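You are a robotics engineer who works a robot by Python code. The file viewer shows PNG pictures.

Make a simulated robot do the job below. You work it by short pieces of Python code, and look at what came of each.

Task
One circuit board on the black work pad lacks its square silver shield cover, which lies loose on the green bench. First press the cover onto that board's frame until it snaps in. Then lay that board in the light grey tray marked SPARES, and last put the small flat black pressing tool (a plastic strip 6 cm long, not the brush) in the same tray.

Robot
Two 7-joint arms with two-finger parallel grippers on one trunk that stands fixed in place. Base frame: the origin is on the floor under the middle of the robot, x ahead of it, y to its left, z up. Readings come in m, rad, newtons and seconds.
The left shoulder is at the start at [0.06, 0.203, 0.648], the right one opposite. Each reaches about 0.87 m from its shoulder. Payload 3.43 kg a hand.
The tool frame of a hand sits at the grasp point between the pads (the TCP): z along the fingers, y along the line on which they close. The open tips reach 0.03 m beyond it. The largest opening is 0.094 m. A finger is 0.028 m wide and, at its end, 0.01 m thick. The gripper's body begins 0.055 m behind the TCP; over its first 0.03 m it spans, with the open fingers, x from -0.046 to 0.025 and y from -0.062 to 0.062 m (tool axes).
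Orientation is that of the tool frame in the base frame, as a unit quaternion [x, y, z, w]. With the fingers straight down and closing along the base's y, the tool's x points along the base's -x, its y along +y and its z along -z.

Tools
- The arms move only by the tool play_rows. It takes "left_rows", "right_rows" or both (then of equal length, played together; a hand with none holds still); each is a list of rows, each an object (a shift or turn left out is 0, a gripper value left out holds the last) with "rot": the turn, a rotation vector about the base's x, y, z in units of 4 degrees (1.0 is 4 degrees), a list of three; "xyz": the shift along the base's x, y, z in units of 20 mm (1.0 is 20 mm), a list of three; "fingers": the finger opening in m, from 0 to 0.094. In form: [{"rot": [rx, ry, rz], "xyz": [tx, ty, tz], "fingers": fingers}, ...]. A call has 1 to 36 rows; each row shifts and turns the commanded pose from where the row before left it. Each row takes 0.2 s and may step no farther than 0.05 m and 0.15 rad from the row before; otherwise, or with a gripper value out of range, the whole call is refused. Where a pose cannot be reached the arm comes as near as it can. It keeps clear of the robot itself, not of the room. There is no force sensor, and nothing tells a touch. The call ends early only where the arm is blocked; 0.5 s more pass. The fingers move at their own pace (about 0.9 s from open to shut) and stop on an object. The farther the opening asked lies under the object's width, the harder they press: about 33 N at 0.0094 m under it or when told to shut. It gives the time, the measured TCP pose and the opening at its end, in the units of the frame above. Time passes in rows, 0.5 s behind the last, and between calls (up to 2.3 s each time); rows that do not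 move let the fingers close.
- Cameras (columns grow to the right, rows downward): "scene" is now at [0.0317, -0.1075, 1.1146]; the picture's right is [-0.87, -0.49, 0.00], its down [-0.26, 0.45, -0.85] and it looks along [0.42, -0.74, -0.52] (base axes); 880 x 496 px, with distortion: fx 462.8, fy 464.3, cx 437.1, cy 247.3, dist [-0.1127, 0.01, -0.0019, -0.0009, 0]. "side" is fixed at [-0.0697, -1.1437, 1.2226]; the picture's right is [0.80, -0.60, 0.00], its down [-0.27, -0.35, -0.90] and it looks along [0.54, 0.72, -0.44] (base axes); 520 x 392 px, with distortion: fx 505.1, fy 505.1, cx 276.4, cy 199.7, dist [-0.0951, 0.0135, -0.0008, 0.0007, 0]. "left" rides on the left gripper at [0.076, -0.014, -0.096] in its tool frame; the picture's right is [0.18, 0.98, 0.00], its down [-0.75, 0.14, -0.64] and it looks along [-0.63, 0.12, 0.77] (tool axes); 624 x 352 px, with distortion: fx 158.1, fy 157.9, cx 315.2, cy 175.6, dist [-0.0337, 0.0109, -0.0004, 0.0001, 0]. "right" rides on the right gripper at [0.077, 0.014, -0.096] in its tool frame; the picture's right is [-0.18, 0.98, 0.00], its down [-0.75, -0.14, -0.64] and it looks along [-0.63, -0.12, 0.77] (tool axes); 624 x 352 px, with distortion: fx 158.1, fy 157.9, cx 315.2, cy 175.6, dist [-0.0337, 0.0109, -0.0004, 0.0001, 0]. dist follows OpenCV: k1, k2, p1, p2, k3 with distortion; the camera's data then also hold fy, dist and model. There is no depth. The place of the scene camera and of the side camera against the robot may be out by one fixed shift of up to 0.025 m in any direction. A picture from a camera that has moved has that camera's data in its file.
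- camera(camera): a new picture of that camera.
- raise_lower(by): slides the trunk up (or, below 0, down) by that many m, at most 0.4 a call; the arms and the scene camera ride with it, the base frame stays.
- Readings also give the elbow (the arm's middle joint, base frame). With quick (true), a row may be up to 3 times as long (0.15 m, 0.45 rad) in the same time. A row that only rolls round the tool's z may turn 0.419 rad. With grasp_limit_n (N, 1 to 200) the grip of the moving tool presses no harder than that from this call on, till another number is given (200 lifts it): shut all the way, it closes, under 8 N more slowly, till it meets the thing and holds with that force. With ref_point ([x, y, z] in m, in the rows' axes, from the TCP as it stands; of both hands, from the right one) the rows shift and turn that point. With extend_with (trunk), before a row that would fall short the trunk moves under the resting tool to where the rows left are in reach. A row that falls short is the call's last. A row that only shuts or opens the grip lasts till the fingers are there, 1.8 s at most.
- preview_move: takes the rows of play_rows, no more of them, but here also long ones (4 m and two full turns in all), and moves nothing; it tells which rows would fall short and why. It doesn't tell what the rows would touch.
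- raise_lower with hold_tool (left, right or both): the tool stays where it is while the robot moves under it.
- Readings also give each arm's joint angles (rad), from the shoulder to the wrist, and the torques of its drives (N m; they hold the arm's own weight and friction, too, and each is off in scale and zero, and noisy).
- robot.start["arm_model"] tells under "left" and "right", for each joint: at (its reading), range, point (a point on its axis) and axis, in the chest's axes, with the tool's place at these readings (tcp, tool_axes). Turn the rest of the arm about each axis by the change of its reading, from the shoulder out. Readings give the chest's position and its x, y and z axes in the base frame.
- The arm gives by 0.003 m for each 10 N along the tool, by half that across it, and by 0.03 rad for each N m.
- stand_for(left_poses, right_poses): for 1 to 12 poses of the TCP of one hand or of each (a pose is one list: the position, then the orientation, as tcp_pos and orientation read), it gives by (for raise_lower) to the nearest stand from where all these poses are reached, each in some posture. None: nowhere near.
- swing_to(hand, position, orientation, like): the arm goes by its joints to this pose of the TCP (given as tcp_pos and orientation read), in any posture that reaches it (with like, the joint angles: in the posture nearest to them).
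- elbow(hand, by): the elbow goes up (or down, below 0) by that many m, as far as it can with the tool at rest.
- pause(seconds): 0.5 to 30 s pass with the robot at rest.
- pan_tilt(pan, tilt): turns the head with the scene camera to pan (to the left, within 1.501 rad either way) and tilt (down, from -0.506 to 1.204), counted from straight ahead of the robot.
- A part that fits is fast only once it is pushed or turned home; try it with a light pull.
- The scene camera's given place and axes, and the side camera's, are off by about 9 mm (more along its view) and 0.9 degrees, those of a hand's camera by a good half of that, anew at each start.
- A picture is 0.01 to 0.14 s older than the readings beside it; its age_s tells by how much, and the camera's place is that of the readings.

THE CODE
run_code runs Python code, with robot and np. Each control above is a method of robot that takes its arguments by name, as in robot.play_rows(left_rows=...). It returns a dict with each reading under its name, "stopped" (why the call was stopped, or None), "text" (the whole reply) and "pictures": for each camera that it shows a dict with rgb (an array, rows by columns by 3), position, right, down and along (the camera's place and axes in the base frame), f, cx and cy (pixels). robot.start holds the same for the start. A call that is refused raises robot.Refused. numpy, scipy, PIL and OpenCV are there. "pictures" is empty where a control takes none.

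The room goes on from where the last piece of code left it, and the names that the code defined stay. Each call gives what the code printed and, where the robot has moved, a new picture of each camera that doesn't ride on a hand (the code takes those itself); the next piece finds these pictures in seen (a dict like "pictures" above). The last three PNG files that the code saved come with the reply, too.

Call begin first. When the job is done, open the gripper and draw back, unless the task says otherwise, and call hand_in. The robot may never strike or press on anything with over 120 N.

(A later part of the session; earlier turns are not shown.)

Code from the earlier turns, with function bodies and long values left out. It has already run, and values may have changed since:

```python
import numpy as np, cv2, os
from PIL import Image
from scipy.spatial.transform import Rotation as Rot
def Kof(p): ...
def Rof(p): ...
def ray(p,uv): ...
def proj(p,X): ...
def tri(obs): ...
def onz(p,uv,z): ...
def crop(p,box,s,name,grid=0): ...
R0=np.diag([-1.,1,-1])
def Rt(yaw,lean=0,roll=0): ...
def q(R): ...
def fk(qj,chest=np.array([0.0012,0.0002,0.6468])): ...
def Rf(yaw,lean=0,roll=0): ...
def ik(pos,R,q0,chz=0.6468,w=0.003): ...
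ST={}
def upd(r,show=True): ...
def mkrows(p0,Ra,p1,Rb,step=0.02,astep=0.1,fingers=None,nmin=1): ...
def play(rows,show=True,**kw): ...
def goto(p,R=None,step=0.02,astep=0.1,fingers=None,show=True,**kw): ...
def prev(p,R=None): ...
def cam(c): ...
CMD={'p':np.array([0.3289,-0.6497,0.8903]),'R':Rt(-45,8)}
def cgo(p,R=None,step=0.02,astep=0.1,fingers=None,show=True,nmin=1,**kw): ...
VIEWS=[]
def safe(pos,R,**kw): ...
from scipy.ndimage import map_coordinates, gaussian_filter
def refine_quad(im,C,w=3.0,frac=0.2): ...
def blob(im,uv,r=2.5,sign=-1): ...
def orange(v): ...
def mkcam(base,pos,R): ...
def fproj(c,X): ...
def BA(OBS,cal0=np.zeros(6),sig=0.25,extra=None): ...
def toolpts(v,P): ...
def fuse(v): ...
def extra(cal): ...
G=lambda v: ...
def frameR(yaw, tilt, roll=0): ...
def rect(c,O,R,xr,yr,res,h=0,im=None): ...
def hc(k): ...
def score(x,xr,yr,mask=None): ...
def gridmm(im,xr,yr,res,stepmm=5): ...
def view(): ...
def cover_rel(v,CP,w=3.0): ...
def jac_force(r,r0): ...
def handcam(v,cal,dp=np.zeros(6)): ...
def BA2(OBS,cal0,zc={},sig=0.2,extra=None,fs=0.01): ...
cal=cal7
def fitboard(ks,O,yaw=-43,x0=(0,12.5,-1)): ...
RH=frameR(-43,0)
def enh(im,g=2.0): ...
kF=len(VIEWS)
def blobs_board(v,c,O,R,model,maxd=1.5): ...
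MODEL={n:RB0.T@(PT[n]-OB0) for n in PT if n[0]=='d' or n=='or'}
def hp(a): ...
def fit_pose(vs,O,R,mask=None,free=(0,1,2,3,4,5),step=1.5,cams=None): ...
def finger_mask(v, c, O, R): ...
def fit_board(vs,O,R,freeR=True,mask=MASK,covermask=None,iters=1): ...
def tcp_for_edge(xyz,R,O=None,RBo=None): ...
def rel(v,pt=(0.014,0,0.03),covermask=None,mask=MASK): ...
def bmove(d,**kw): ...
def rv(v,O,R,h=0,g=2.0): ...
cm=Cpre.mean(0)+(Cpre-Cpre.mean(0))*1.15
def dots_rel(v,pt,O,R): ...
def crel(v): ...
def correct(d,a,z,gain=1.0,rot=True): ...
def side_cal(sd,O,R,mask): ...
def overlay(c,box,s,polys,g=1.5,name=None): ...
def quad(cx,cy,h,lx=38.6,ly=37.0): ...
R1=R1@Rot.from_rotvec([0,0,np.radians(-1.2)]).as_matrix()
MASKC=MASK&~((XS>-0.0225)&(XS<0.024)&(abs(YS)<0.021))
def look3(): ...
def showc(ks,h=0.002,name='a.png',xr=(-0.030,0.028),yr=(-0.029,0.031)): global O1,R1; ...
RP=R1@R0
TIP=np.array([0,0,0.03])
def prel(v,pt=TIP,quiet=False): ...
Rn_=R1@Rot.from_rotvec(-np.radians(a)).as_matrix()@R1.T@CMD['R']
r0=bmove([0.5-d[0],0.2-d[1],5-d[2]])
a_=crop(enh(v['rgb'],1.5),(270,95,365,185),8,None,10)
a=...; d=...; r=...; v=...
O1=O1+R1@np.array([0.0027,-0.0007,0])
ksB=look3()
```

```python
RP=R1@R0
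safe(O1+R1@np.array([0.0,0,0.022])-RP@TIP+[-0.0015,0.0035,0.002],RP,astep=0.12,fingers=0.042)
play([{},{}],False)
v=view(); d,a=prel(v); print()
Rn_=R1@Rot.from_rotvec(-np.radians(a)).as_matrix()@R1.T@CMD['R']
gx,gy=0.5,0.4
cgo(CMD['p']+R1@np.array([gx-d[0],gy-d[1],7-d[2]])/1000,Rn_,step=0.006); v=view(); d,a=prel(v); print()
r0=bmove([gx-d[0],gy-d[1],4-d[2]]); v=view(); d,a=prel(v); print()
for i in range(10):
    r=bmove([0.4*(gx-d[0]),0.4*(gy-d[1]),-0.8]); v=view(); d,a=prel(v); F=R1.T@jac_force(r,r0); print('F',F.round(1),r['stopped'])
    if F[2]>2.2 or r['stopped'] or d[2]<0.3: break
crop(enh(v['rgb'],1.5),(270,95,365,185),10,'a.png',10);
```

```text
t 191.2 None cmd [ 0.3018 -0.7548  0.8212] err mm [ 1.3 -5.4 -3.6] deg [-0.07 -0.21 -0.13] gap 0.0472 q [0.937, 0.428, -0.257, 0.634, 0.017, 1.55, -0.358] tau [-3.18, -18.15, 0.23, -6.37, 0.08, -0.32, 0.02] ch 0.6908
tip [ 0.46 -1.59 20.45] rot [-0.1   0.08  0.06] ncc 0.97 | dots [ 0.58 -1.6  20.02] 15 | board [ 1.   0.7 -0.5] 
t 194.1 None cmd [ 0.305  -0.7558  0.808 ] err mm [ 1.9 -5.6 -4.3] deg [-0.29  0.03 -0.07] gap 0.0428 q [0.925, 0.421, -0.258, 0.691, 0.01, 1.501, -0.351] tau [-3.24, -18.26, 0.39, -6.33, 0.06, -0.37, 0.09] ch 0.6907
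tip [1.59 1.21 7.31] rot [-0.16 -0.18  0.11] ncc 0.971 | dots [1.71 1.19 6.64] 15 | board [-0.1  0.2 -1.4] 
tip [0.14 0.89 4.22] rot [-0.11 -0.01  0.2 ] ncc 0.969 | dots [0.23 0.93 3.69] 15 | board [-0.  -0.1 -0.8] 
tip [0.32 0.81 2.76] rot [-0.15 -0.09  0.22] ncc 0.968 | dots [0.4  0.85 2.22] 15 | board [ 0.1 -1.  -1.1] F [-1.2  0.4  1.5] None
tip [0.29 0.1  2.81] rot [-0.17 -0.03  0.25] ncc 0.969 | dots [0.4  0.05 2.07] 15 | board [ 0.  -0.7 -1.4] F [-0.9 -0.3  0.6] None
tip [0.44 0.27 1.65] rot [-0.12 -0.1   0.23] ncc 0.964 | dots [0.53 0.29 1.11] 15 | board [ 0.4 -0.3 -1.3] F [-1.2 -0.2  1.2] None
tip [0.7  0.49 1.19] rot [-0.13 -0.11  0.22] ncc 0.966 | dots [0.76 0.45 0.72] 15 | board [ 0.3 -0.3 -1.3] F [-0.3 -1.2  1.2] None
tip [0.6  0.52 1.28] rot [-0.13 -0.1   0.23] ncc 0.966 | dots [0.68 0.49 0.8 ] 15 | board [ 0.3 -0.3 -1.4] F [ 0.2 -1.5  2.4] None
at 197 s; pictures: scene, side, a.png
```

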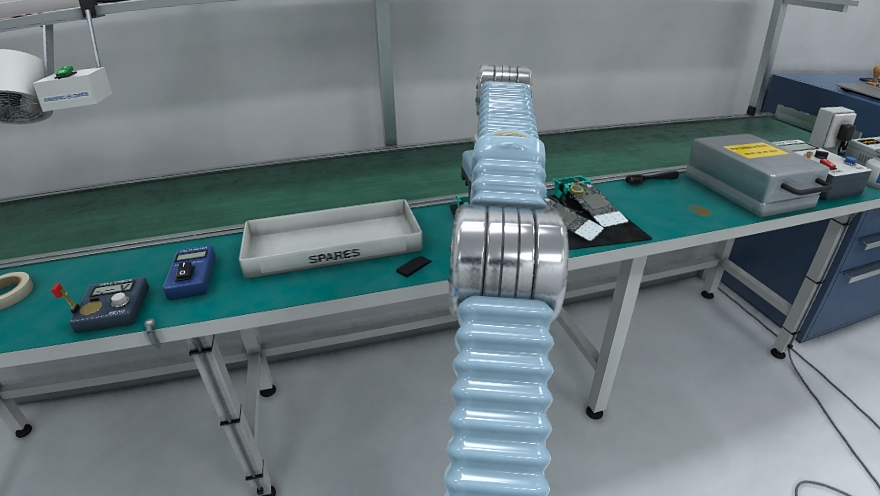

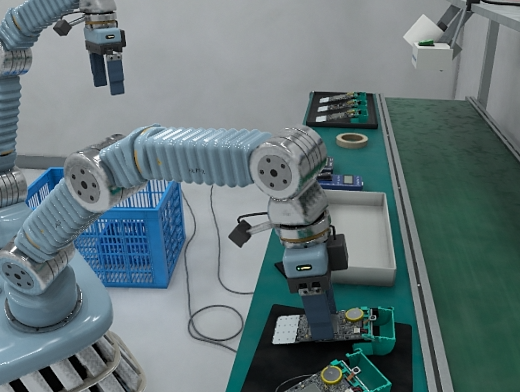

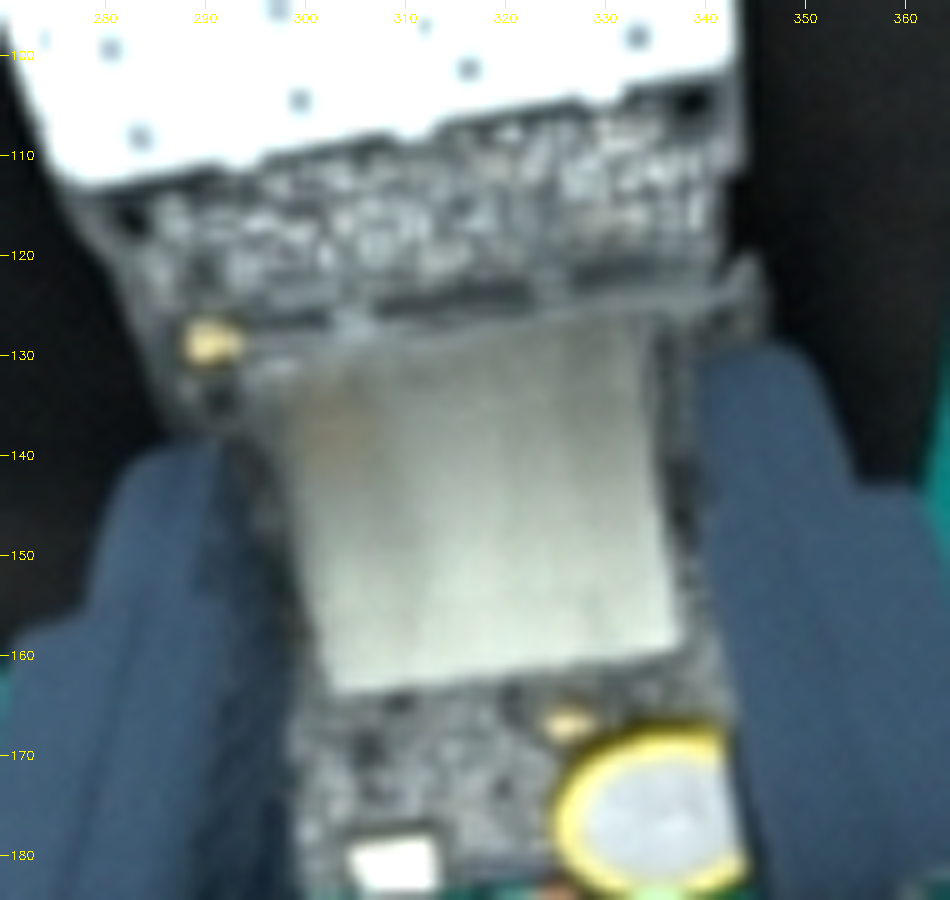

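```python
play([{'fingers':0.024},{},{}],grasp_limit_n=10)
v=view(); d,a=prel(v); print('F',(R1.T@jac_force(ST['r'],r0)).round(1))
ims=[crop(enh(v['rgb'],1.5),(265,55,365,195),5,None,10)]; sds=[crop(cam('side'),(265,290,405,365),5,None,10)]
for dz in (2.5,2.5):
    r=bmove([0,0,dz],nmin=3); v=view(); d,a=prel(v); print('F',(R1.T@jac_force(r,r0)).round(1),r['right_finger_gap'])
    ims.append(crop(enh(v['rgb'],1.5),(265,55,365,195),5,None,10))
sds.append(crop(cam('side'),(265,290,405,365),5,None,10))
Image.fromarray(np.hstack(ims)).save('a.png'); Image.fromarray(np.hstack(sds)).save('b.png')
```

```text
t 198.8 stop None p [ 0.3069 -0.7625  0.7995] z [ 0.131  -0.1745 -0.9759] y [ 0.7219  0.6915 -0.0267] gap 0.0358 
   q [0.927, 0.419, -0.258, 0.714, 0.012, 1.482, -0.351] tau [-3.08, -15.89, 0.86, -5.85, 0.32, -0.37, -0.02] chz 0.6908
tip [0.25 0.14 1.08] rot [-0.01  0.03  0.25] ncc 0.964 | dots [0.33 0.21 0.6 ] 15 | board [ 0.3  0.1 -0.9] F [-1.6 -0.7  3.4]
tip [0.84 0.17 1.76] rot [0.02 0.02 0.19] ncc 0.968 | dots [0.92 0.14 1.22] 15 | board [ 0.1  1.  -0.6] F [ 0.4 -0.5 -0.7] 0.0358
tip [ 0.83 -1.91  5.79] rot [ 0.01 -0.2  -2.56] ncc 0.256 | dots [ 0.3  -2.72  5.59] 1 | board [ 1.   2.9 -1.7] F [-0.6 -0.4 -0.1] 0.0243
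at 201 s; pictures: scene, side, a.png, b.png
```

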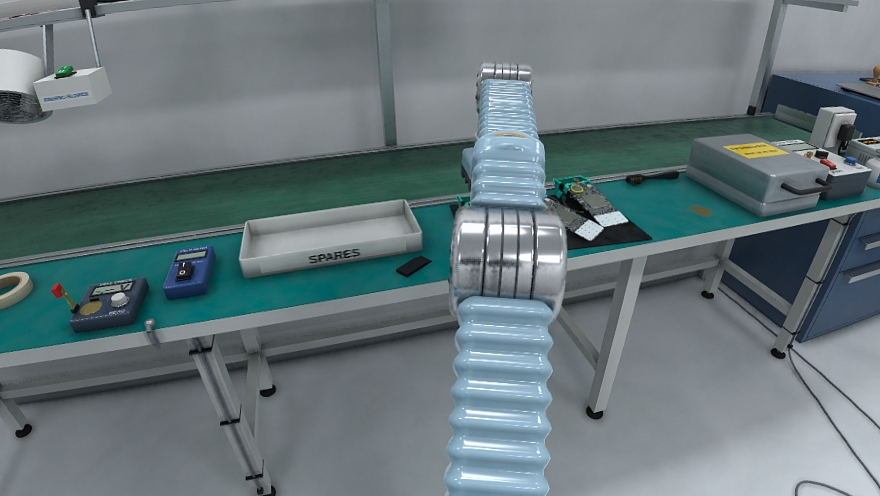

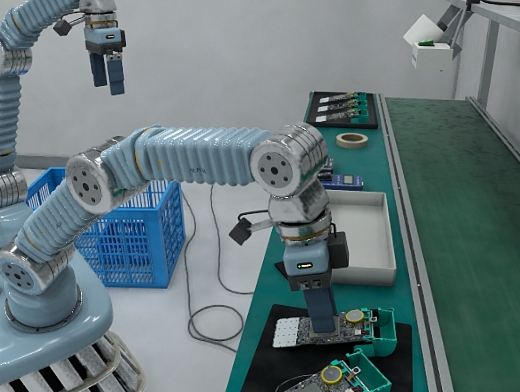

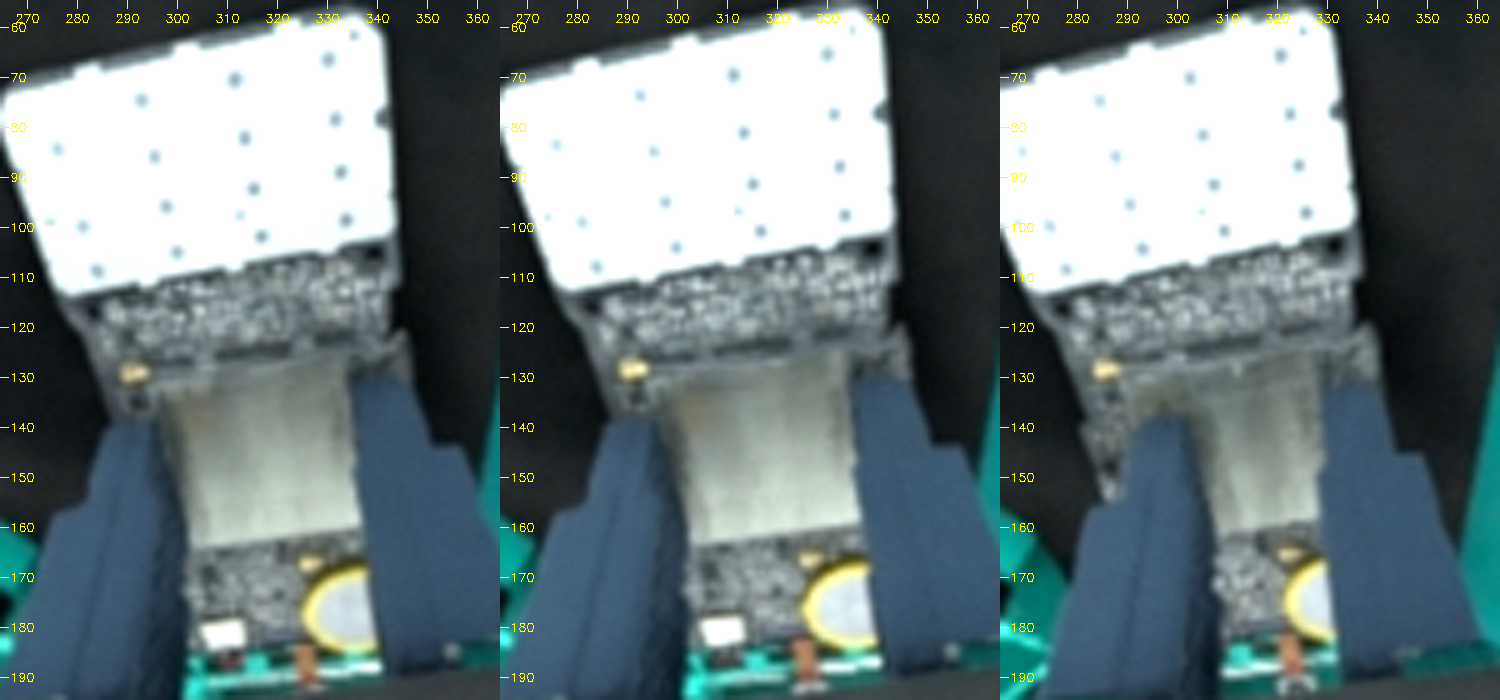

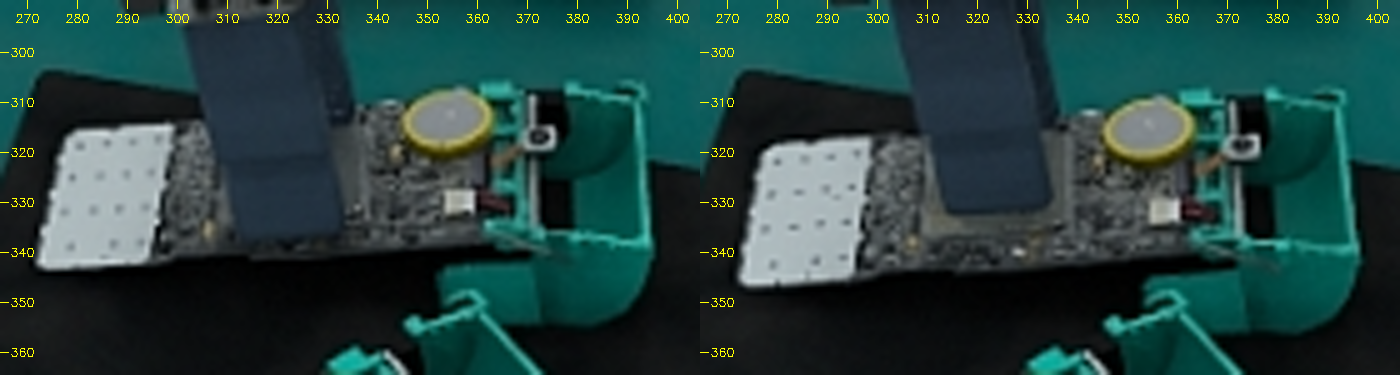

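```python
kL=len(VIEWS)
bmove([0,0,15],nmin=3); play([{'fingers':0.05},{}],False)
v=view()
# list the pictures with the tips near the board, and refit each with a free rotation
def pnp(v,O,R,search=False):
    c=handcam(v,cal); Md={n:MODEL[n] for n in MODEL if n[0]=='d'}
    best=None
    for dy in ((0,) if not search else np.arange(-9,9.1,1.5)):
      for dyaw in ((0,) if not search else (-4,-2,0,2,4)):
        O_=O+R@np.array([0,dy/1000,0]);R_=R@Rot.from_rotvec([0,0,np.radians(dyaw)]).as_matrix()
        g=G(v);uv=fproj(c,O_+np.array(list(Md.values()))@R_.T)
        s=map_coordinates(g-gaussian_filter(g,2),[uv[:,1],uv[:,0]],order=1).mean()
        if best is None or s<best[0]: best=(s,O_,R_)
    return best
s,O_,R_=pnp(v,O1,R1,True); print(s,(O_-O1)@R1*1000)
Os,R2,s_=fit_board([v],O_,R_,False,mask=MASKC); print((Os[0]-O1)@R1*1000,Rot.from_matrix(R2).as_euler('ZYX',degrees=True),s_)
O2=Os[0]
for k in range(kF,kL):
    w=VIEWS[k]; print(k,w['r']['time'],w['r']['right_finger_gap'],end=' | ')
```

```text
-10.598424947487468 [ 0.  -7.5  0. ]
[ 1.5378 -4.2645  0.3779] [-44.4641 -12.4936  -1.8645] 0.9618547938389267
63 90.4 0.0715 | 64 93.6 0.0038 | 65 94.7 0.0038 | 66 95.4 0.0038 | 67 96.1 0.0038 | 68 96.5 0.0038 | 69 97.2 0.0038 | 70 98.0 0.0038 | 71 98.4 0.0039 | 72 98.9 0.0039 | 73 99.5 0.0041 | 74 100.6 0.0041 | 75 101.5 0.0041 | 76 102.9 0.0037 | 77 103.9 0.0037 | 78 105.4 0.0038 | 79 106.2 0.0038 | 80 107.4 0.0038 | 81 110.6 0.0597 | 82 112.1 0.0597 | 83 113.5 0.0597 | 84 115.8 0.0597 | 85 120.2 0.0496 | 86 121.2 0.0496 | 87 121.8 0.0496 | 88 122.2 0.0496 | 89 122.9 0.0496 | 90 123.3 0.0496 | 91 123.7 0.0495 | 92 126.0 0.0359 | 93 128.0 0.0359 | 94 133.9 0.0359 | 95 134.9 0.0359 | 96 135.7 0.0359 | 97 136.4 0.0359 | 98 136.9 0.0359 | 99 137.2 0.0359 | 100 137.7 0.0359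 | 101 138.0 0.0359 | 102 138.3 0.0359 | 103 138.9 0.0359 | 104 139.3 0.0358 | 105 140.0 0.0358 | 106 140.7 0.043 | 107 142.0 0.043 | 108 143.6 0.0803 | 109 145.7 0.0803 | 110 147.9 0.0803 | 111 150.2 0.0803 | 112 154.0 0.027 | 113 156.1 0.004 | 114 156.7 0.004 | 115 157.0 0.004 | 116 157.4 0.004 | 117 157.9 0.004 | 118 158.4 0.004 | 119 158.8 0.004 | 120 159.4 0.004 | 121 159.7 0.004 | 122 160.2 0.004 | 123 160.7 0.004 | 124 161.3 0.0039 | 125 163.5 0.0039 | 126 165.3 0.0039 | 127 165.8 0.0039 | 128 167.8 0.0039 | 129 169.9 0.0039 | 130 171.7 0.0041 | 131 173.9 0.0041 | 132 176.2 0.0041 | 133 178.3 0.0041 | 134 180.8 0.004 | 135 182.4 0.0804 | 136 184.5 0.0804 | 137 186.6 0.0804 | 138 188.9 0.0804 | 139 192.5 0.0433 | 140 194.1 0.0428 | 141 194.7 0.0428 | 142 195.3 0.0428 | 143 195.6 0.0428 | 144 196.2 0.0428 | 145 196.7 0.0428 | 146 197.4 0.0428 | 147 198.8 0.0358 | 148 200.4 0.0358 | 149 201.4 0.0243 |
at 203 s; pictures: scene, side
```

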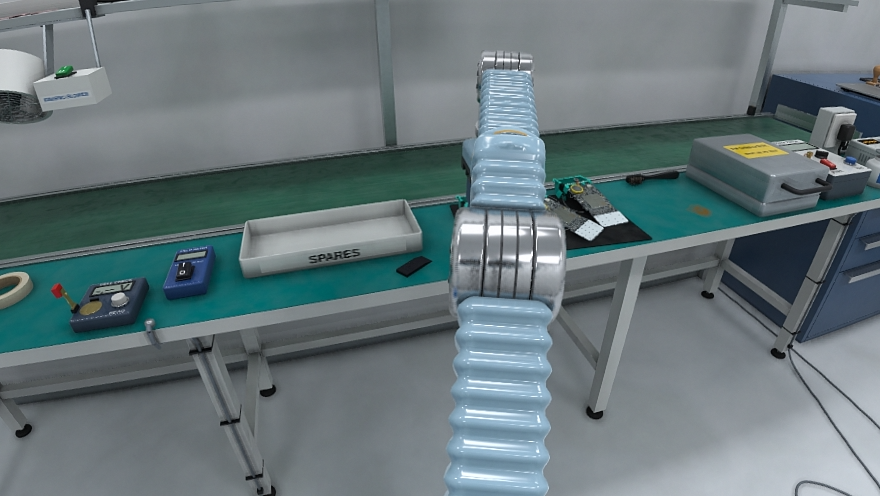

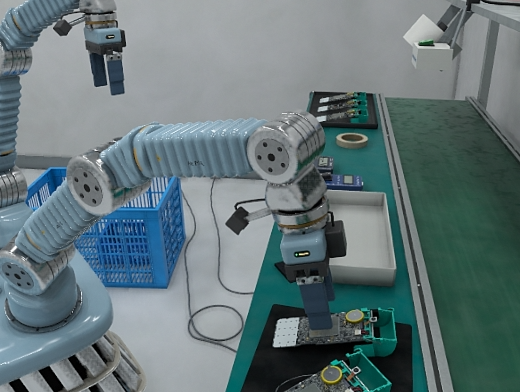

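```python
def hfit(k,O,yaw,pt,cmask=None):
    v=VIEWS[k]; R=Rot.from_euler('ZYX',[yaw,-12.45,-1.1],degrees=True).as_matrix()
    Os,R_,s_=fit_board([v],O,R,False,mask=MASKC,covermask=cmask)
    d=R_.T@(v['mp']+v['mR']@pt-Os[0])*1000
    dd=dots_rel(v,pt,Os[0],R_)
    Os2,Rf_,s2=fit_board([v],Os[0],R_,True,mask=MASKC,covermask=cmask)
    d2=Rf_.T@(v['mp']+v['mR']@pt-Os2[0])*1000
    print(k,'fixed',d.round(2),'dots',dd[0],'free',d2.round(2),Rot.from_matrix(Rf_).as_euler('ZYX',degrees=True).round(2),round(s_,3),round(s2,3))
E=np.array([0.014,0,0.03])
for k in (71,72): hfit(k,np.array([0.3117,-0.7642,0.7686]),-43.8,E)
for k in (100,101,102,104,105): hfit(k,np.array([0.3111,-0.7628,0.7684]),-44.2,TIP,cm)
for k in (119,120,121,124,126,129,131,132,133): hfit(k,np.array([0.3095,-0.7652,0.768]),-45.5,TIP)
for k in (146,147,148): hfit(k,np.array([0.3102,-0.7674,0.768]),-45.8,TIP,cm)
```

```text
71 fixed [-5.53  2.12  1.39] dots [-5.51  2.07  1.11] free [-5.53  2.12  1.39] [-43.88 -12.45  -1.08] 0.965 0.965
72 fixed [-5.62  2.15  1.44] dots [-5.6   2.13  1.12] free [-5.65  2.17  1.45] [-43.87 -12.62  -1.32] 0.966 0.965
100 fixed [-1.24  0.21  1.97] dots [-1.2   0.22  1.65] free [-1.23  0.24  2.35] [-44.19 -11.62  -1.43] 0.973 0.974
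101 fixed [-0.96  0.11  1.43] dots [-0.9   0.1   1.09] free [-0.94  0.12  1.8 ] [-44.14 -11.64  -1.38] 0.969 0.97
102 fixed [-1.01  0.3   0.83] dots [-0.97  0.33  0.51] free [-0.96  0.28  1.19] [-44.08 -11.55  -1.04] 0.968 0.968
104 fixed [-1.1   0.31  0.45] dots [-1.05  0.37  0.15] free [-1.08  0.32  0.69] [-44.1  -11.91  -1.28] 0.97 0.971
105 fixed [-1.1   0.31  0.26] dots [-1.09  0.4   0.12] free [-1.07  0.33  0.54] [-44.1  -11.81  -1.34] 0.973 0.973
119 fixed [-0.48 -0.09  2.18] dots [-0.4  -0.11  1.76] free [-0.49 -0.09  2.14] [-45.69 -12.59  -1.13] 0.972 0.972
120 fixed [-0.71 -0.11  2.36] dots [-0.66 -0.07  1.99] free [-0.72 -0.09  2.29] [-45.62 -12.71  -1.43] 0.974 0.974
121 fixed [-0.86 -0.1   2.34] dots [-0.79 -0.02  1.97] free [-0.86 -0.08  2.38] [-45.66 -12.38  -1.42] 0.974 0.974
124 fixed [-1.2  -0.03  2.21] dots [-1.16 -0.06  1.87] free [-1.18 -0.03  2.35] [-45.65 -11.95  -1.12] 0.97 0.97
126 fixed [-1.75 -0.02  2.02] dots [-1.72 -0.02  1.76] free [-1.75 -0.02  2.05] [-45.73 -12.4   -1.04] 0.975 0.975
129 fixed [-1.83 -0.04  1.99] dots [-1.82 -0.01  1.79] free [-1.85 -0.02  1.98] [-45.79 -12.58  -1.51] 0.97 0.97
131 fixed [-1.66  0.24  1.97] dots [-1.61  0.29  1.63] free [-1.67  0.27  2.  ] [-45.95 -12.42  -1.43] 0.976 0.977
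132 fixed [-1.76  0.25  2.09] dots [-1.73  0.27  1.88] free [-1.75  0.28  2.29] [-46.23 -11.97  -1.71] 0.972 0.974
133 fixed [-1.76  0.18  2.26] dots [-1.71  0.2   1.85] free [-1.75  0.18  2.38] [-46.09 -12.09  -1.17] 0.973 0.975
146 fixed [0.62 0.48 1.22] dots [0.7  0.44 0.79] free [0.62 0.5  1.4 ] [-46.08 -12.13  -1.28] 0.968 0.968
147 fixed [0.27 0.1  1.  ] dots [0.35 0.16 0.6 ] free [0.29 0.08 1.15] [-46.06 -12.1   -0.86] 0.967 0.967
148 fixed [0.86 0.15 1.74] dots [0.94 0.1  1.21] free [0.87 0.13 2.11] [-46.04 -11.67  -0.97] 0.97 0.97
at 203 s; pictures: none, as the robot has not moved
```

```python
O1=O2; R1=Rot.from_euler('ZYX',[-44.5,-12.45,-1.2],degrees=True).as_matrix()
def track(v,pt):
    global O1,R1
    Os,R_,s_=fit_board([v],O1,R1,False,mask=MASKC)
    if s_<0.85:
        s,O_,Rr=pnp(v,O1,R1,True); Os,R_,s_=fit_board([v],O_,Rr,False,mask=MASKC)
    d=R_.T@(v['mp']+v['mR']@pt-Os[0])*1000
    dd=dots_rel(v,pt,Os[0],R_)[0]
    if s_>0.85: O1=0.5*(O1+Os[0]); R1=R_
    return d,dd,s_
def press(x,y,lean,roll,pt,push,high=8):
    R=R1@Rt(0,lean,roll)
    off=CMD['p']-ST['p']
    if not safe(O1+R1@np.array([x,y,high+2])/1000-R@pt+off,R,step=0.008,astep=0.1,show=False): return
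    d,dd,s=track(view(),pt)
    r0=bmove([x-d[0],y-d[1],5-d[2]]); d,dd,s=track(view(),pt)
    for i in range(9):
        r=bmove([0.4*(x-d[0]),0.4*(y-d[1]),-1.0]); d,dd,s=track(view(),pt); F=R1.T@jac_force(r,r0)
        if F[2]>3 or r['stopped']: break
    print((x,y),'touch',d.round(2),dd[2],'F',F.round(1))
    p0=CMD['p'].copy()
    for f in (0.5,1.0):
        r=cgo(p0-[0,0,push*f/1000],nmin=2,show=False); d,dd,s=track(view(),pt); F=R1.T@jac_force(r,r0)
        print('     load',d.round(2),dd[2],'F',F.round(1),r['stopped'])
        if r['stopped']: return r
    r=cgo(p0+[0,0,0.001],nmin=2,show=False); d,dd,s=track(view(),pt); F=R1.T@jac_force(r,r0)
    print('     after',d.round(2),dd[2],'F',F.round(1),'board',O1)
    bmove([0,0,high+2],nmin=2)
play([{'fingers':0.002},{},{}],False,grasp_limit_n=20)
for sy in (1,-1):
    R=Rt(0,12,-4*sy); pt=np.array([0.014,0.009*sy,0.03]); print('low corner check',(R@pt)[2],(R@(pt*[1,-1,1]))[2])
press(13,13,13,-4,np.array([0.014,0.009,0.03]),8)
press(13,-13,13,4,np.array([0.014,-0.009,0.03]),8)
v=view(); crop(enh(v['rgb'],1.5),(270,85,365,185),9,'a.png',10);
```

```text
low corner check -0.03279779928850317 -0.03156962099479076
low corner check -0.03279779928850317 -0.03156962099479076
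(13, 13) touch [12.95 12.06  1.34] 1.3 F [ 0.2 -1.9  5.1]
     load [11.96 12.6   1.05] 0.94 F [ 1.9 -0.5 13.1] None
     load [10.8  12.47  0.89] 0.87 F [ 2.5 -0.8 18.6] None
     after [10.61 12.18  1.5 ] 1.44 F [-3.2  0.7  3.8] board [ 0.3091 -0.7708  0.7684]
(13, -13) touch [ 12.45 -12.53   1.04] 0.74 F [-2.3  0.5  4.3]
     load [ 12.43 -12.68   0.69] 0.52 F [ 0.8  1.6 11.8] None
     load [ 12.06 -12.84   0.69] 0.35 F [ 1.5  0.5 18.5] None
     after [ 11.62 -12.87   0.99] 0.74 F [-2.2 -1.1  4. ] board [ 0.3095 -0.7719  0.7685]
at 228 s; pictures: scene, side, a.png
```

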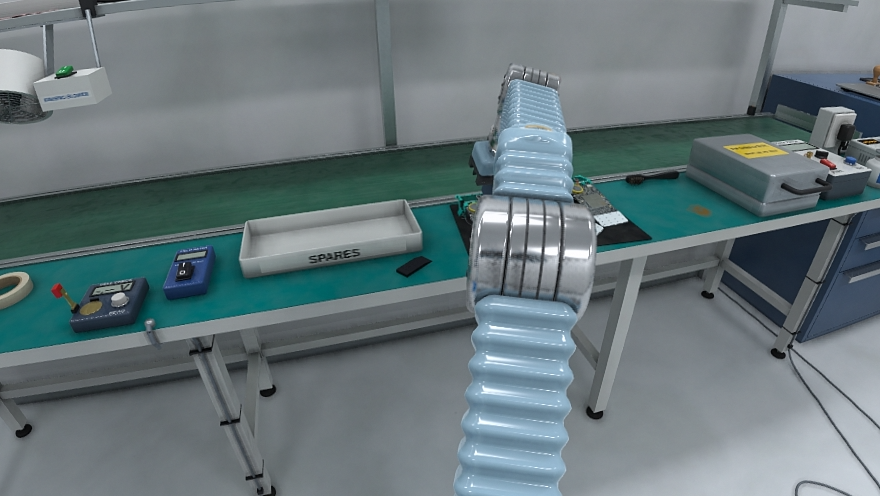

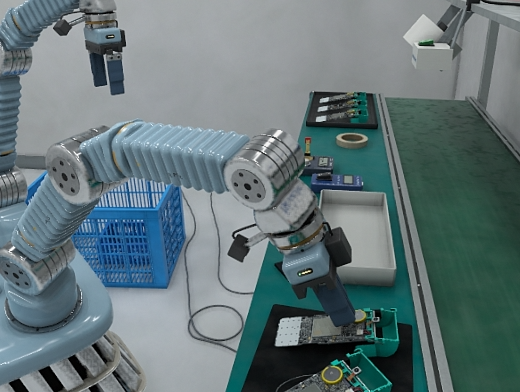

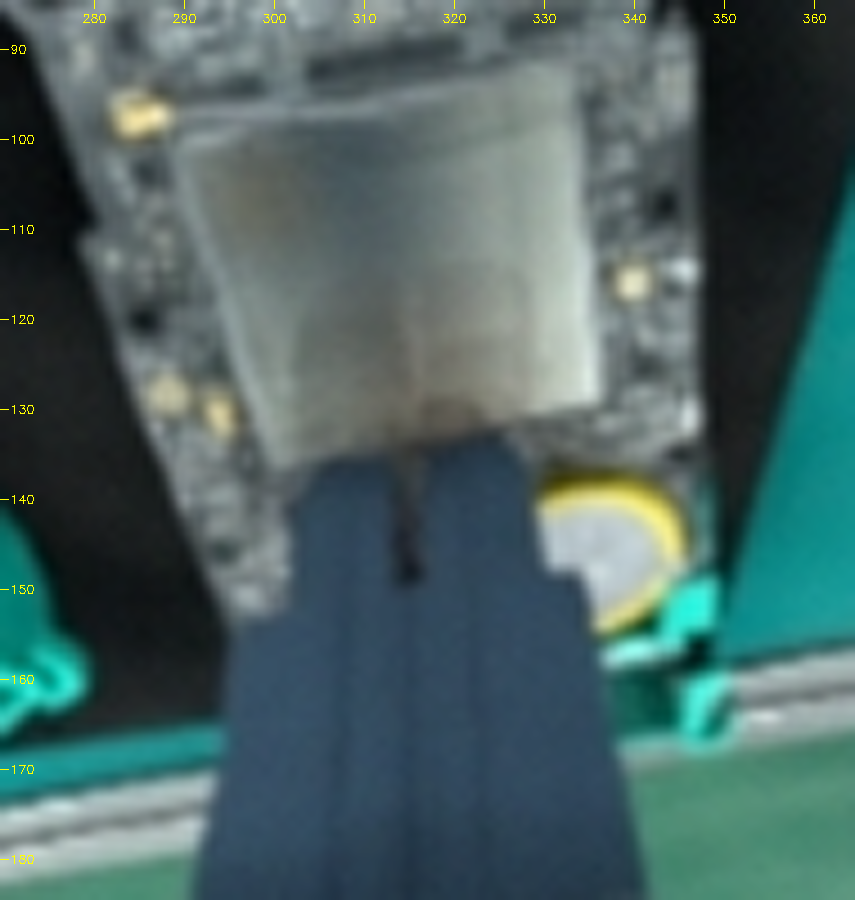

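```python
press(-12,-13,8,4,np.array([0.014,-0.009,0.03]),8,high=10)
press(-12,13,8,-4,np.array([0.014,0.009,0.03]),8,high=10)
play([{'fingers':0.004},{},{}],False,grasp_limit_n=20)
press(-4,1,8,0,np.array([0.014,0.0,0.03]),17,high=10)
v=view(); crop(enh(v['rgb'],1.5),(270,85,365,185),9,'a.png',10);
```

```text
(-12, -13) touch [-12.27 -13.66   1.32] 1.04 F [ 1.4 -0.3  4.3]
     load [-12.52 -13.48   1.14] 0.88 F [ 3.1 -1.5 11.7] None
     load [-12.81 -13.56   0.93] 0.72 F [ 3.7  0.6 19. ] None
     after [-12.81 -13.82   1.46] 1.23 F [-2.6  1.   2.8] board [ 0.3103 -0.7726  0.7684]
(-12, 13) touch [-12.53  12.58   2.14] 1.81 F [ 1.  -0.3  3.9]
     load [-12.53  12.59   1.58] 1.41 F [-0.   0.7  9.7] None
     load [-12.94  12.77   1.53] 1.16 F [ 3.1 -1.9 18.6] None
     after [-13.41  12.61   1.97] 1.71 F [-2.2  0.6  3.6] board [ 0.3111 -0.7738  0.7688]
(-4, 1) touch [-5.13  1.39  1.99] 1.55 F [-2.5  2.3  5.8]
     load [-5.57  1.19  1.75] 1.37 F [ 0.5  2.6 21.5] None
     load [-7.27  0.8   1.44] 1.28 F [ 3.6  0.1 35.1] None
     after [-8.01  0.64  2.09] 1.74 F [-2.6  0.7  5.1] board [ 0.3127 -0.7755  0.7686]
at 260 s; pictures: scene, side, a.png
```

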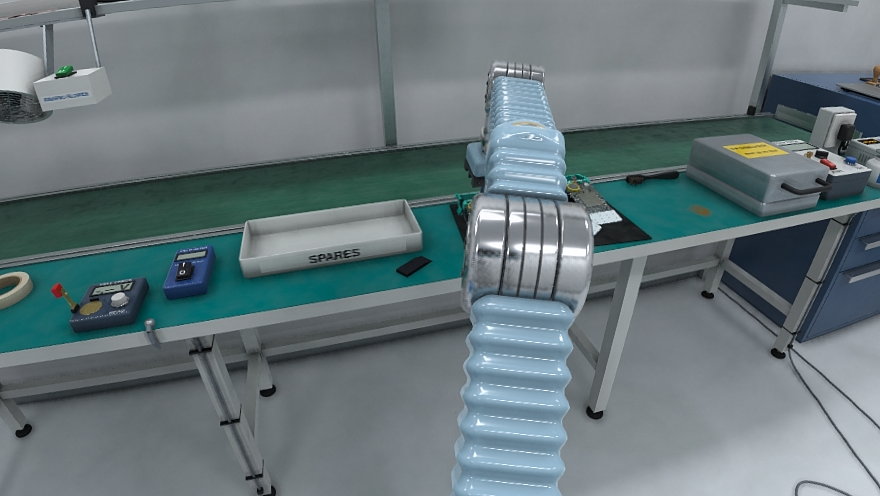

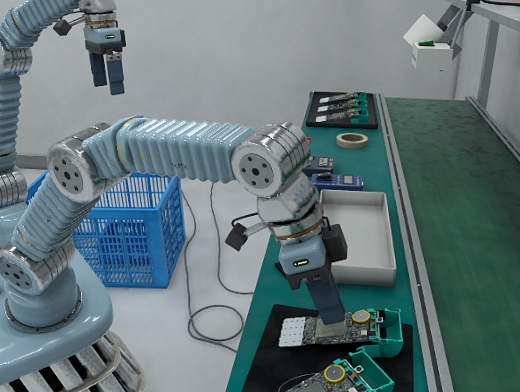

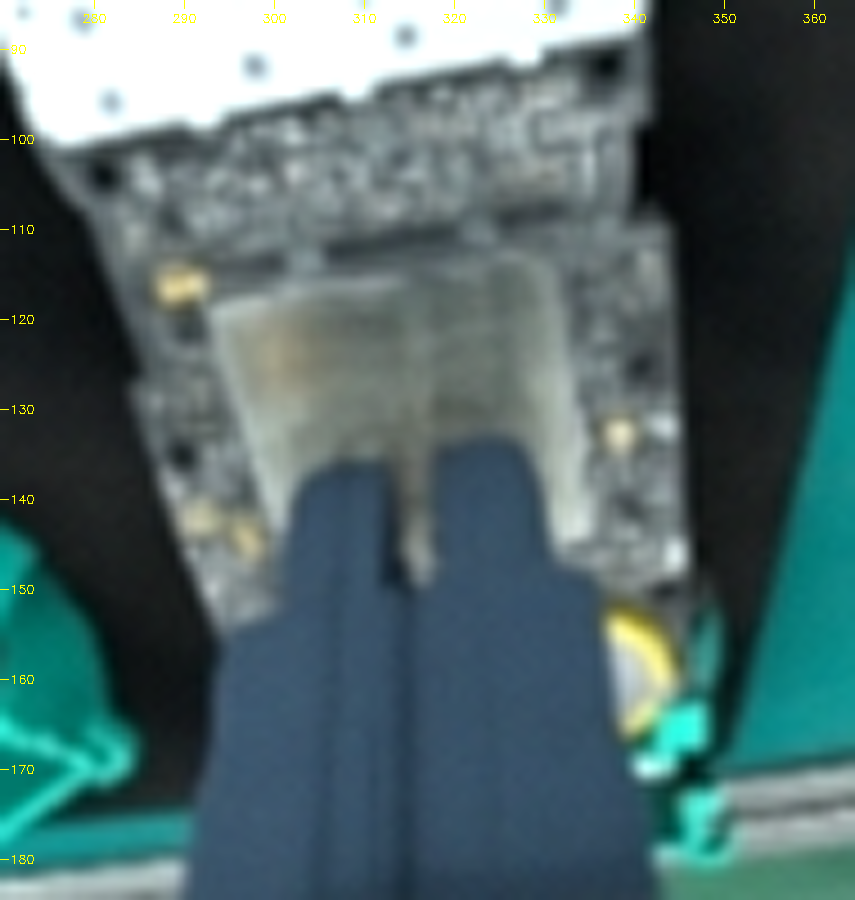

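```python
bmove([0,0,20],fingers=0.094)
safe([0.329,-0.648,0.892],Rt(-45,8),step=0.025)
play([{},{},{}],False)
v=view()
xr,yr=(-0.16,0.16),(-0.34,0.09)
Oc=np.array([0.3361,-0.7891,0.757])
ims=[gridmm(enh(rect(handcam(w,cal),Oc,RH,xr,yr,0.0005),1.3),xr,yr,0.0005,20) for w in (VIEWS[0],v)]
bl=np.dstack([ims[0].mean(2),ims[1].mean(2),ims[1].mean(2)]).astype(np.uint8)
Image.fromarray(np.hstack(ims+[bl])).save('a.png')
```

```text
t 262.7 None cmd [ 0.329 -0.648  0.892] err mm [ 2.8 -6.9 -1.4] deg [-0.14 -0.02 -0.42] gap 0.094 q [0.705, 0.237, -0.168, 0.768, -0.173, 1.721, -0.148] tau [-2.68, -15.14, 1.19, -5.73, 0.12, -0.22, 0.0] ch 0.6909
at 263 s; pictures: scene, side, a.png
```

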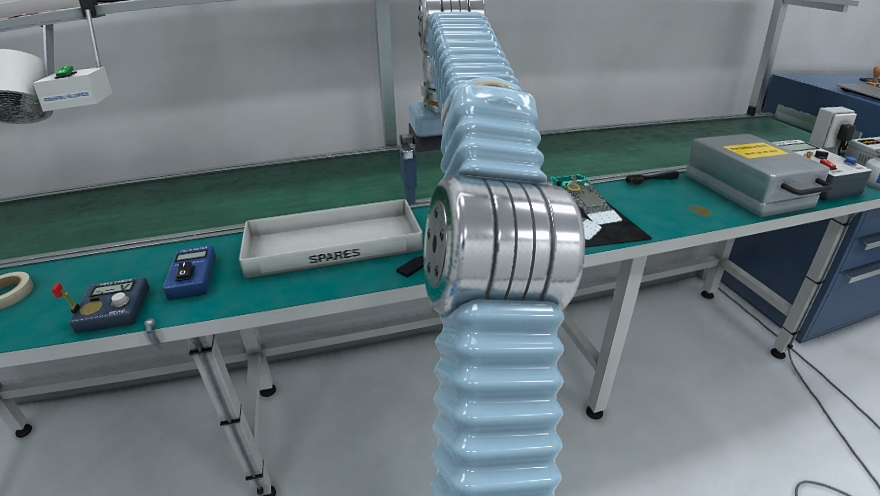

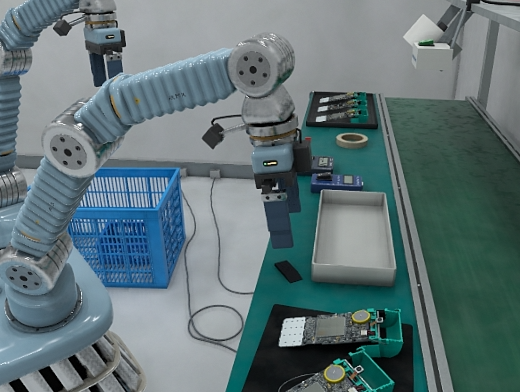

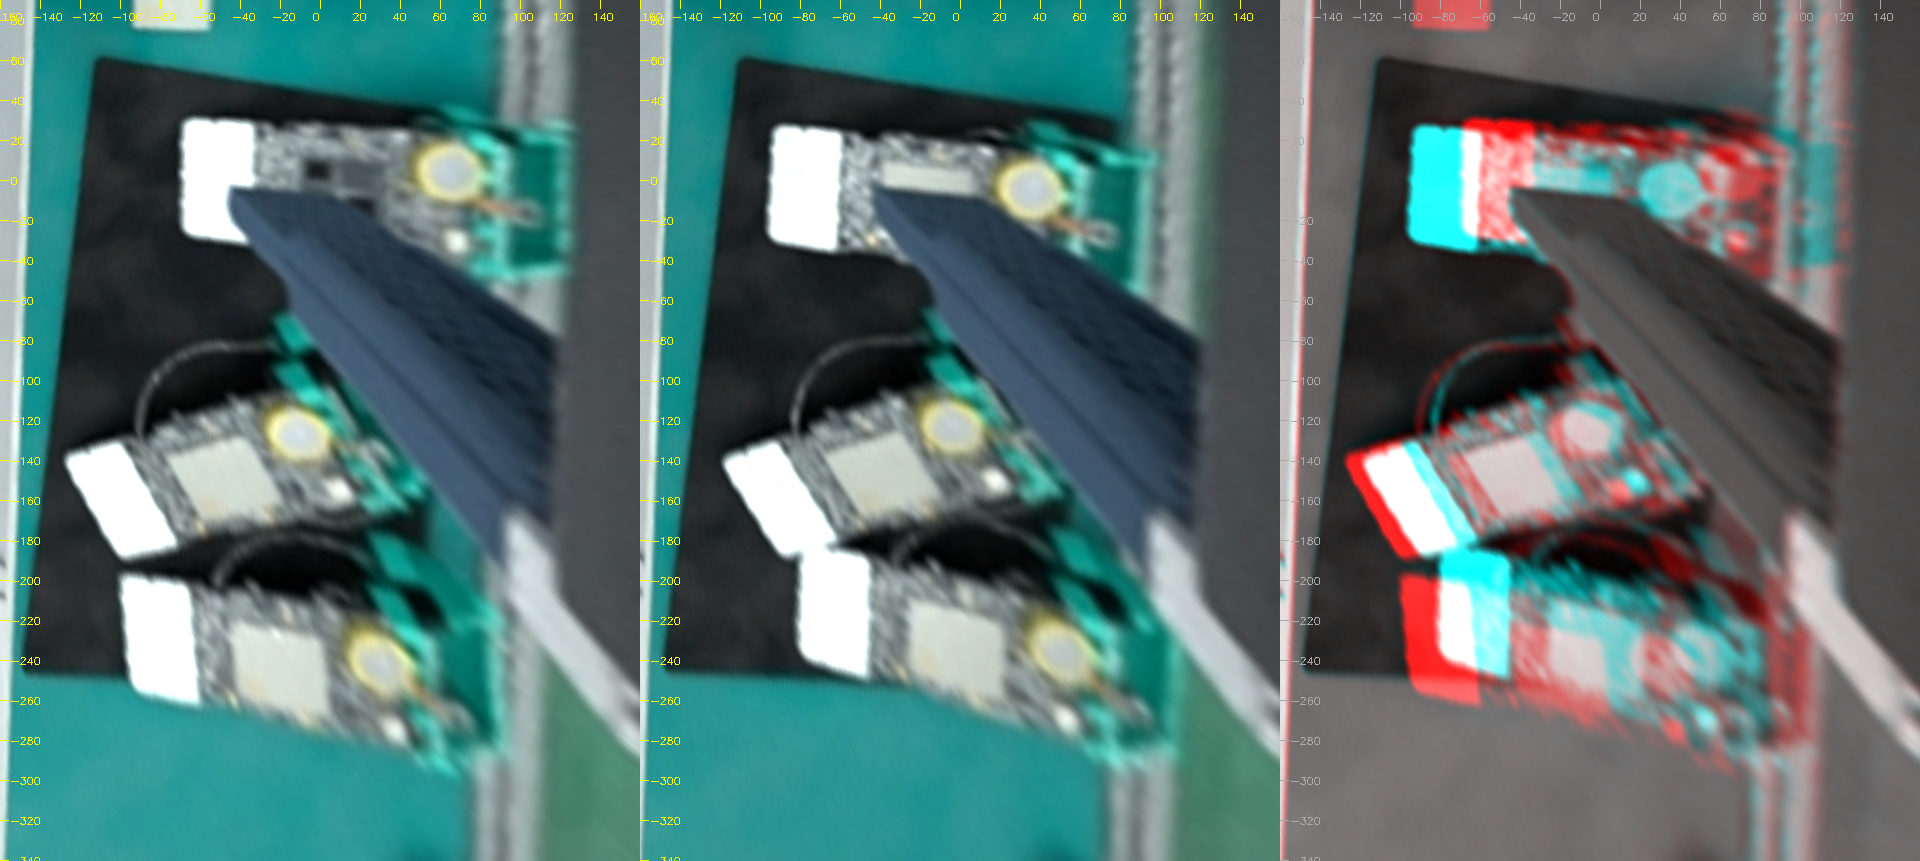

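```python
SC1=seen['scene']
CMD['p']=CMD['p']+np.array([0.0022,-0.0055,-0.0015])
safe(O1+RH@[-0.01,0.03,0.05],Rt(-110,15,12),astep=0.12,step=0.025); va=view()
safe(O1+RH@[-0.005,0.0,0.045],Rt(-50,20,0),astep=0.12); vb=view()
d=track(vb,TIP); print(d,O1,Rot.from_matrix(R1).as_euler('ZYX',degrees=True))
ims=[]
for w in (va,vb):
    u=fproj(handcam(w,cal),O1)[0].astype(int); ims.append(crop(enh(w['rgb'],1.8),(u[0]-60,max(0,u[1]-60),u[0]+60,max(0,u[1]-60)+120),7,None,10))
Image.fromarray(np.hstack(ims)).save('a.png')
```

```text
t 266.0 None cmd [ 0.3258 -0.7468  0.8186] err mm [-0.3 -0.1 -2.1] deg [-0.24  0.39 -0.15] gap 0.094 q [0.73, 0.309, -0.349, 0.906, -0.133, 1.309, 0.836] tau [-3.42, -15.87, 0.7, -6.55, -0.1, -0.52, 0.0] ch 0.6909
t 268.3 None cmd [ 0.309  -0.7721  0.8136] err mm [-0.3  0.3 -1. ] deg [-0.29 -0.45  0.02] gap 0.094 q [0.97, 0.339, -0.188, 0.826, 0.023, 1.319, -0.293] tau [-2.16, -16.79, 1.08, -6.78, 0.25, -0.4, 0.04] ch 0.6909
(array([ 6.474 , -2.0696, 14.7152]), array([ 6.58, -2.02, 14.21]), np.float64(0.9705894184104029)) [ 0.3134 -0.7759  0.7688] [-45.5597 -12.5242  -0.9909]
at 268 s; pictures: scene, side, a.png
```

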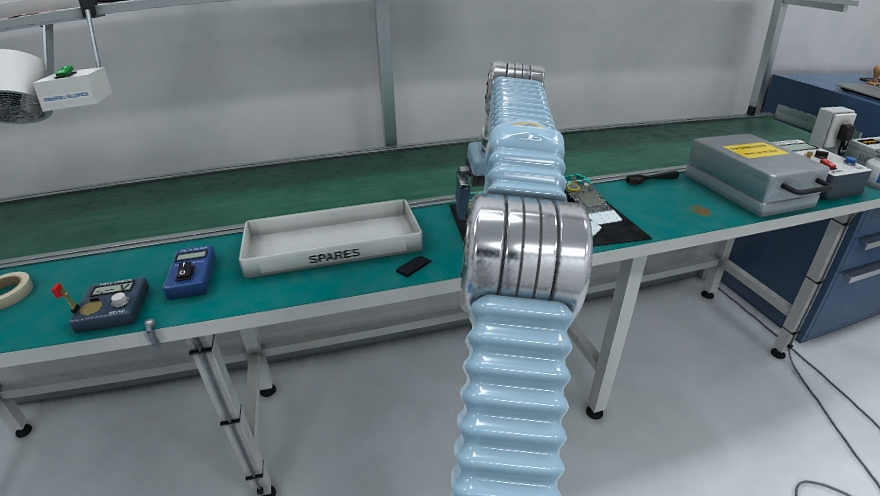

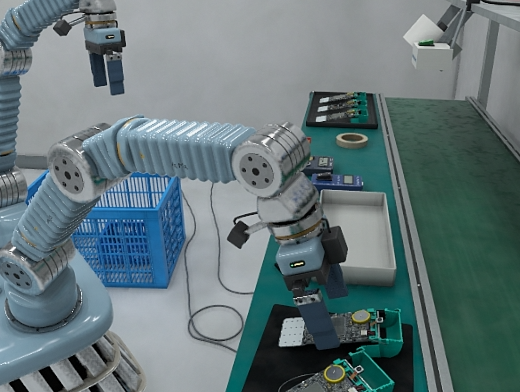

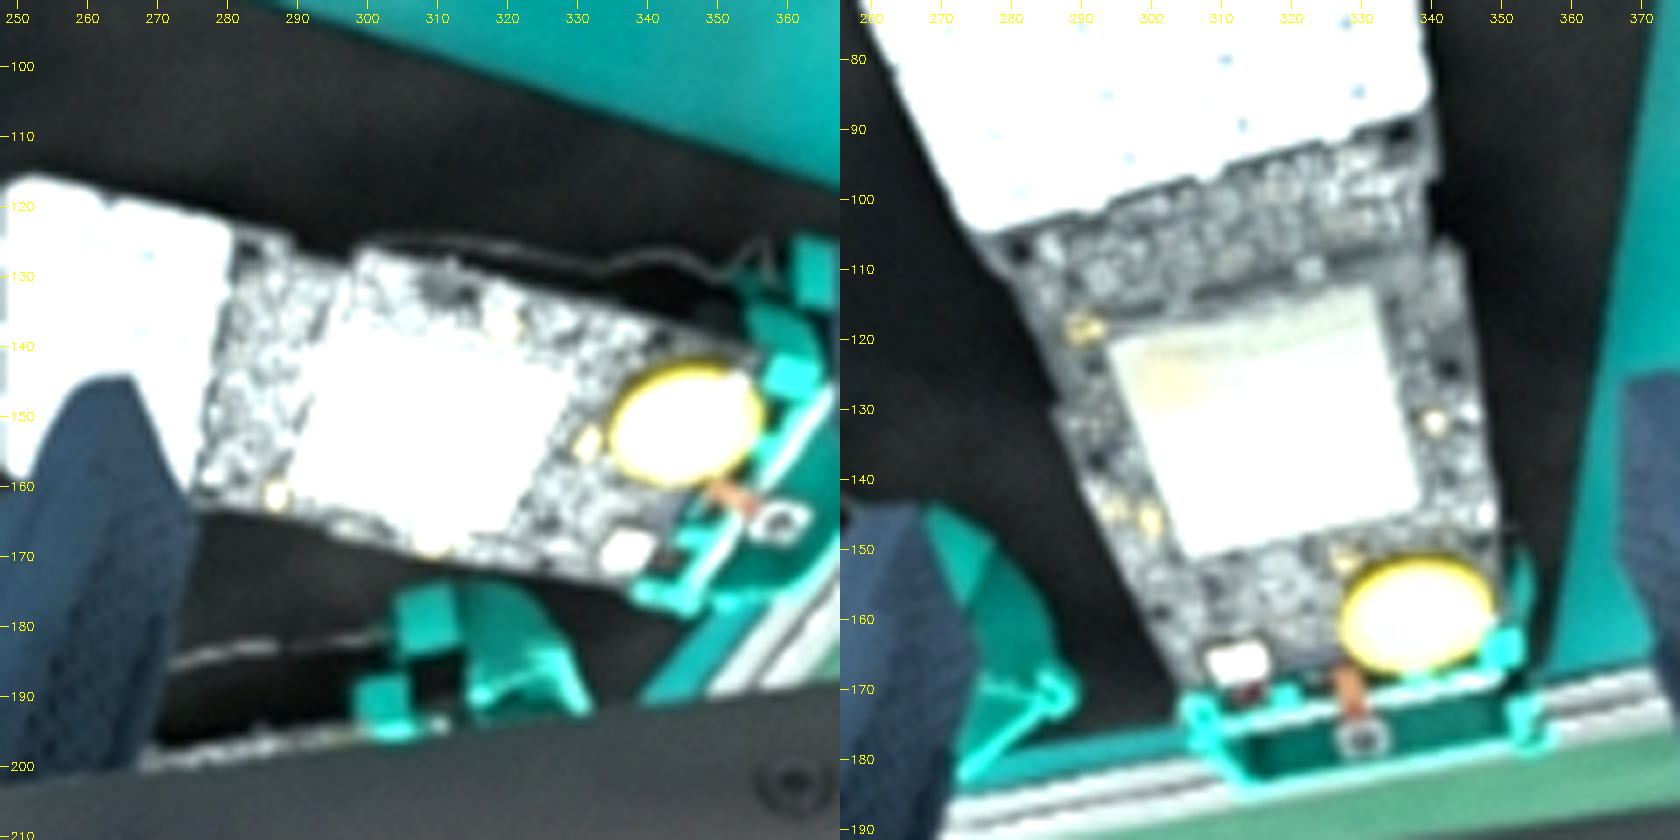

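```python
RP=R1@Rt(0,0.3)
play([{'fingers':0.040},{},{}],False,grasp_limit_n=20)
safe(O1+R1@np.array([-0.002,0,0.011])-RP@TIP+[0,0,0.001],RP,astep=0.08,step=0.006)
gx,gy=-1.5,0.3
v=view(); d,a=prel(v); print()
Rn_=R1@Rot.from_rotvec(-np.radians(a-[0,0,0])).as_matrix()@R1.T@CMD['R']
cgo(CMD['p']+R1@np.array([gx-d[0],gy-d[1],6-d[2]])/1000+CMD['R']@TIP-Rn_@TIP,Rn_,step=0.006); v=view(); d,a=prel(v); print()
r0=bmove([gx-d[0],gy-d[1],4-d[2]]); v=view(); d,a=prel(v); print()
for i in range(10):
    r=bmove([0.4*(gx-d[0]),0.4*(gy-d[1]),-1.0]); v=view(); d,a=prel(v); F=R1.T@jac_force(r,r0); print('F',F.round(1),r['stopped'])
    if F[2]>6 or r['stopped'] or d[2]<0.1: break
crop(enh(v['rgb'],1.5),(270,95,365,185),10,'a.png',10);
```

```text
t 271.8 None cmd [ 0.3062 -0.7676  0.8093] err mm [-1.   0.1 -1.9] deg [ 0.18 -0.26 -0.15] gap 0.0398 q [0.986, 0.459, -0.188, 0.599, 0.007, 1.552, -0.358] tau [-3.27, -18.84, 0.4, -6.19, 0.07, -0.36, 0.1] ch 0.6909
tip [-2.73 -0.33 10.87] rot [ 0.23 -0.36 -0.11] ncc 0.969 | dots [-2.64 -0.3  10.35] 15 | board [-0.3  0.3 -0.3] 
t 272.5 None cmd [ 0.3084 -0.7688  0.8048] err mm [-0.6 -0.1 -2.6] deg [-0.19 -0.2  -0.26] gap 0.0398 q [0.977, 0.466, -0.192, 0.606, -0.003, 1.539, -0.353] tau [-3.15, -18.7, 0.53, -6.13, 0.13, -0.29, 0.03] ch 0.6909
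tip [-1.72  0.51  5.91] rot [-0.35 -0.23 -0.11] ncc 0.965 | dots [-1.64  0.51  5.25] 15 | board [ 0.6 -0.4 -1.4] 
tip [-0.68 -0.4   3.1 ] rot [-0.28 -0.19 -0.06] ncc 0.962 | dots [-0.58 -0.44  2.55] 15 | board [ 1.   0.3 -0.5] 
tip [-1.45  0.18  2.58] rot [-0.28 -0.24 -0.04] ncc 0.971 | dots [-1.36  0.12  1.91] 15 | board [ 0.9  0.1 -1. ] F [-0.3 -0.4  0.4] None
tip [-2.23  0.66  1.84] rot [-0.37 -0.2  -0.08] ncc 0.967 | dots [-2.14  0.68  1.34] 15 | board [0.  0.3 0.7] F [ 0.9 -0.6  0. ] None
tip [-1.99  0.65  1.5 ] rot [-0.3  -0.14 -0.13] ncc 0.966 | dots [-1.91  0.7   0.91] 15 | board [ 1.6  0.1 -0.7] F [-1.3  0.   2.2] None
tip [-1.63  0.55  0.98] rot [-0.45 -0.4  -0.16] ncc 0.968 | dots [-1.59  0.56  0.59] 15 | board [ 1.1  0.5 -0.5] F [ 0.8 -1.   3.8] None
tip [-1.76  0.55  0.81] rot [-0.45 -0.33 -0.15] ncc 0.967 | dots [-1.71  0.61  0.4 ] 15 | board [ 1.2  0.4 -0.6] F [-0.3 -0.5  6.3] None
at 279 s; pictures: scene, side, a.png
```

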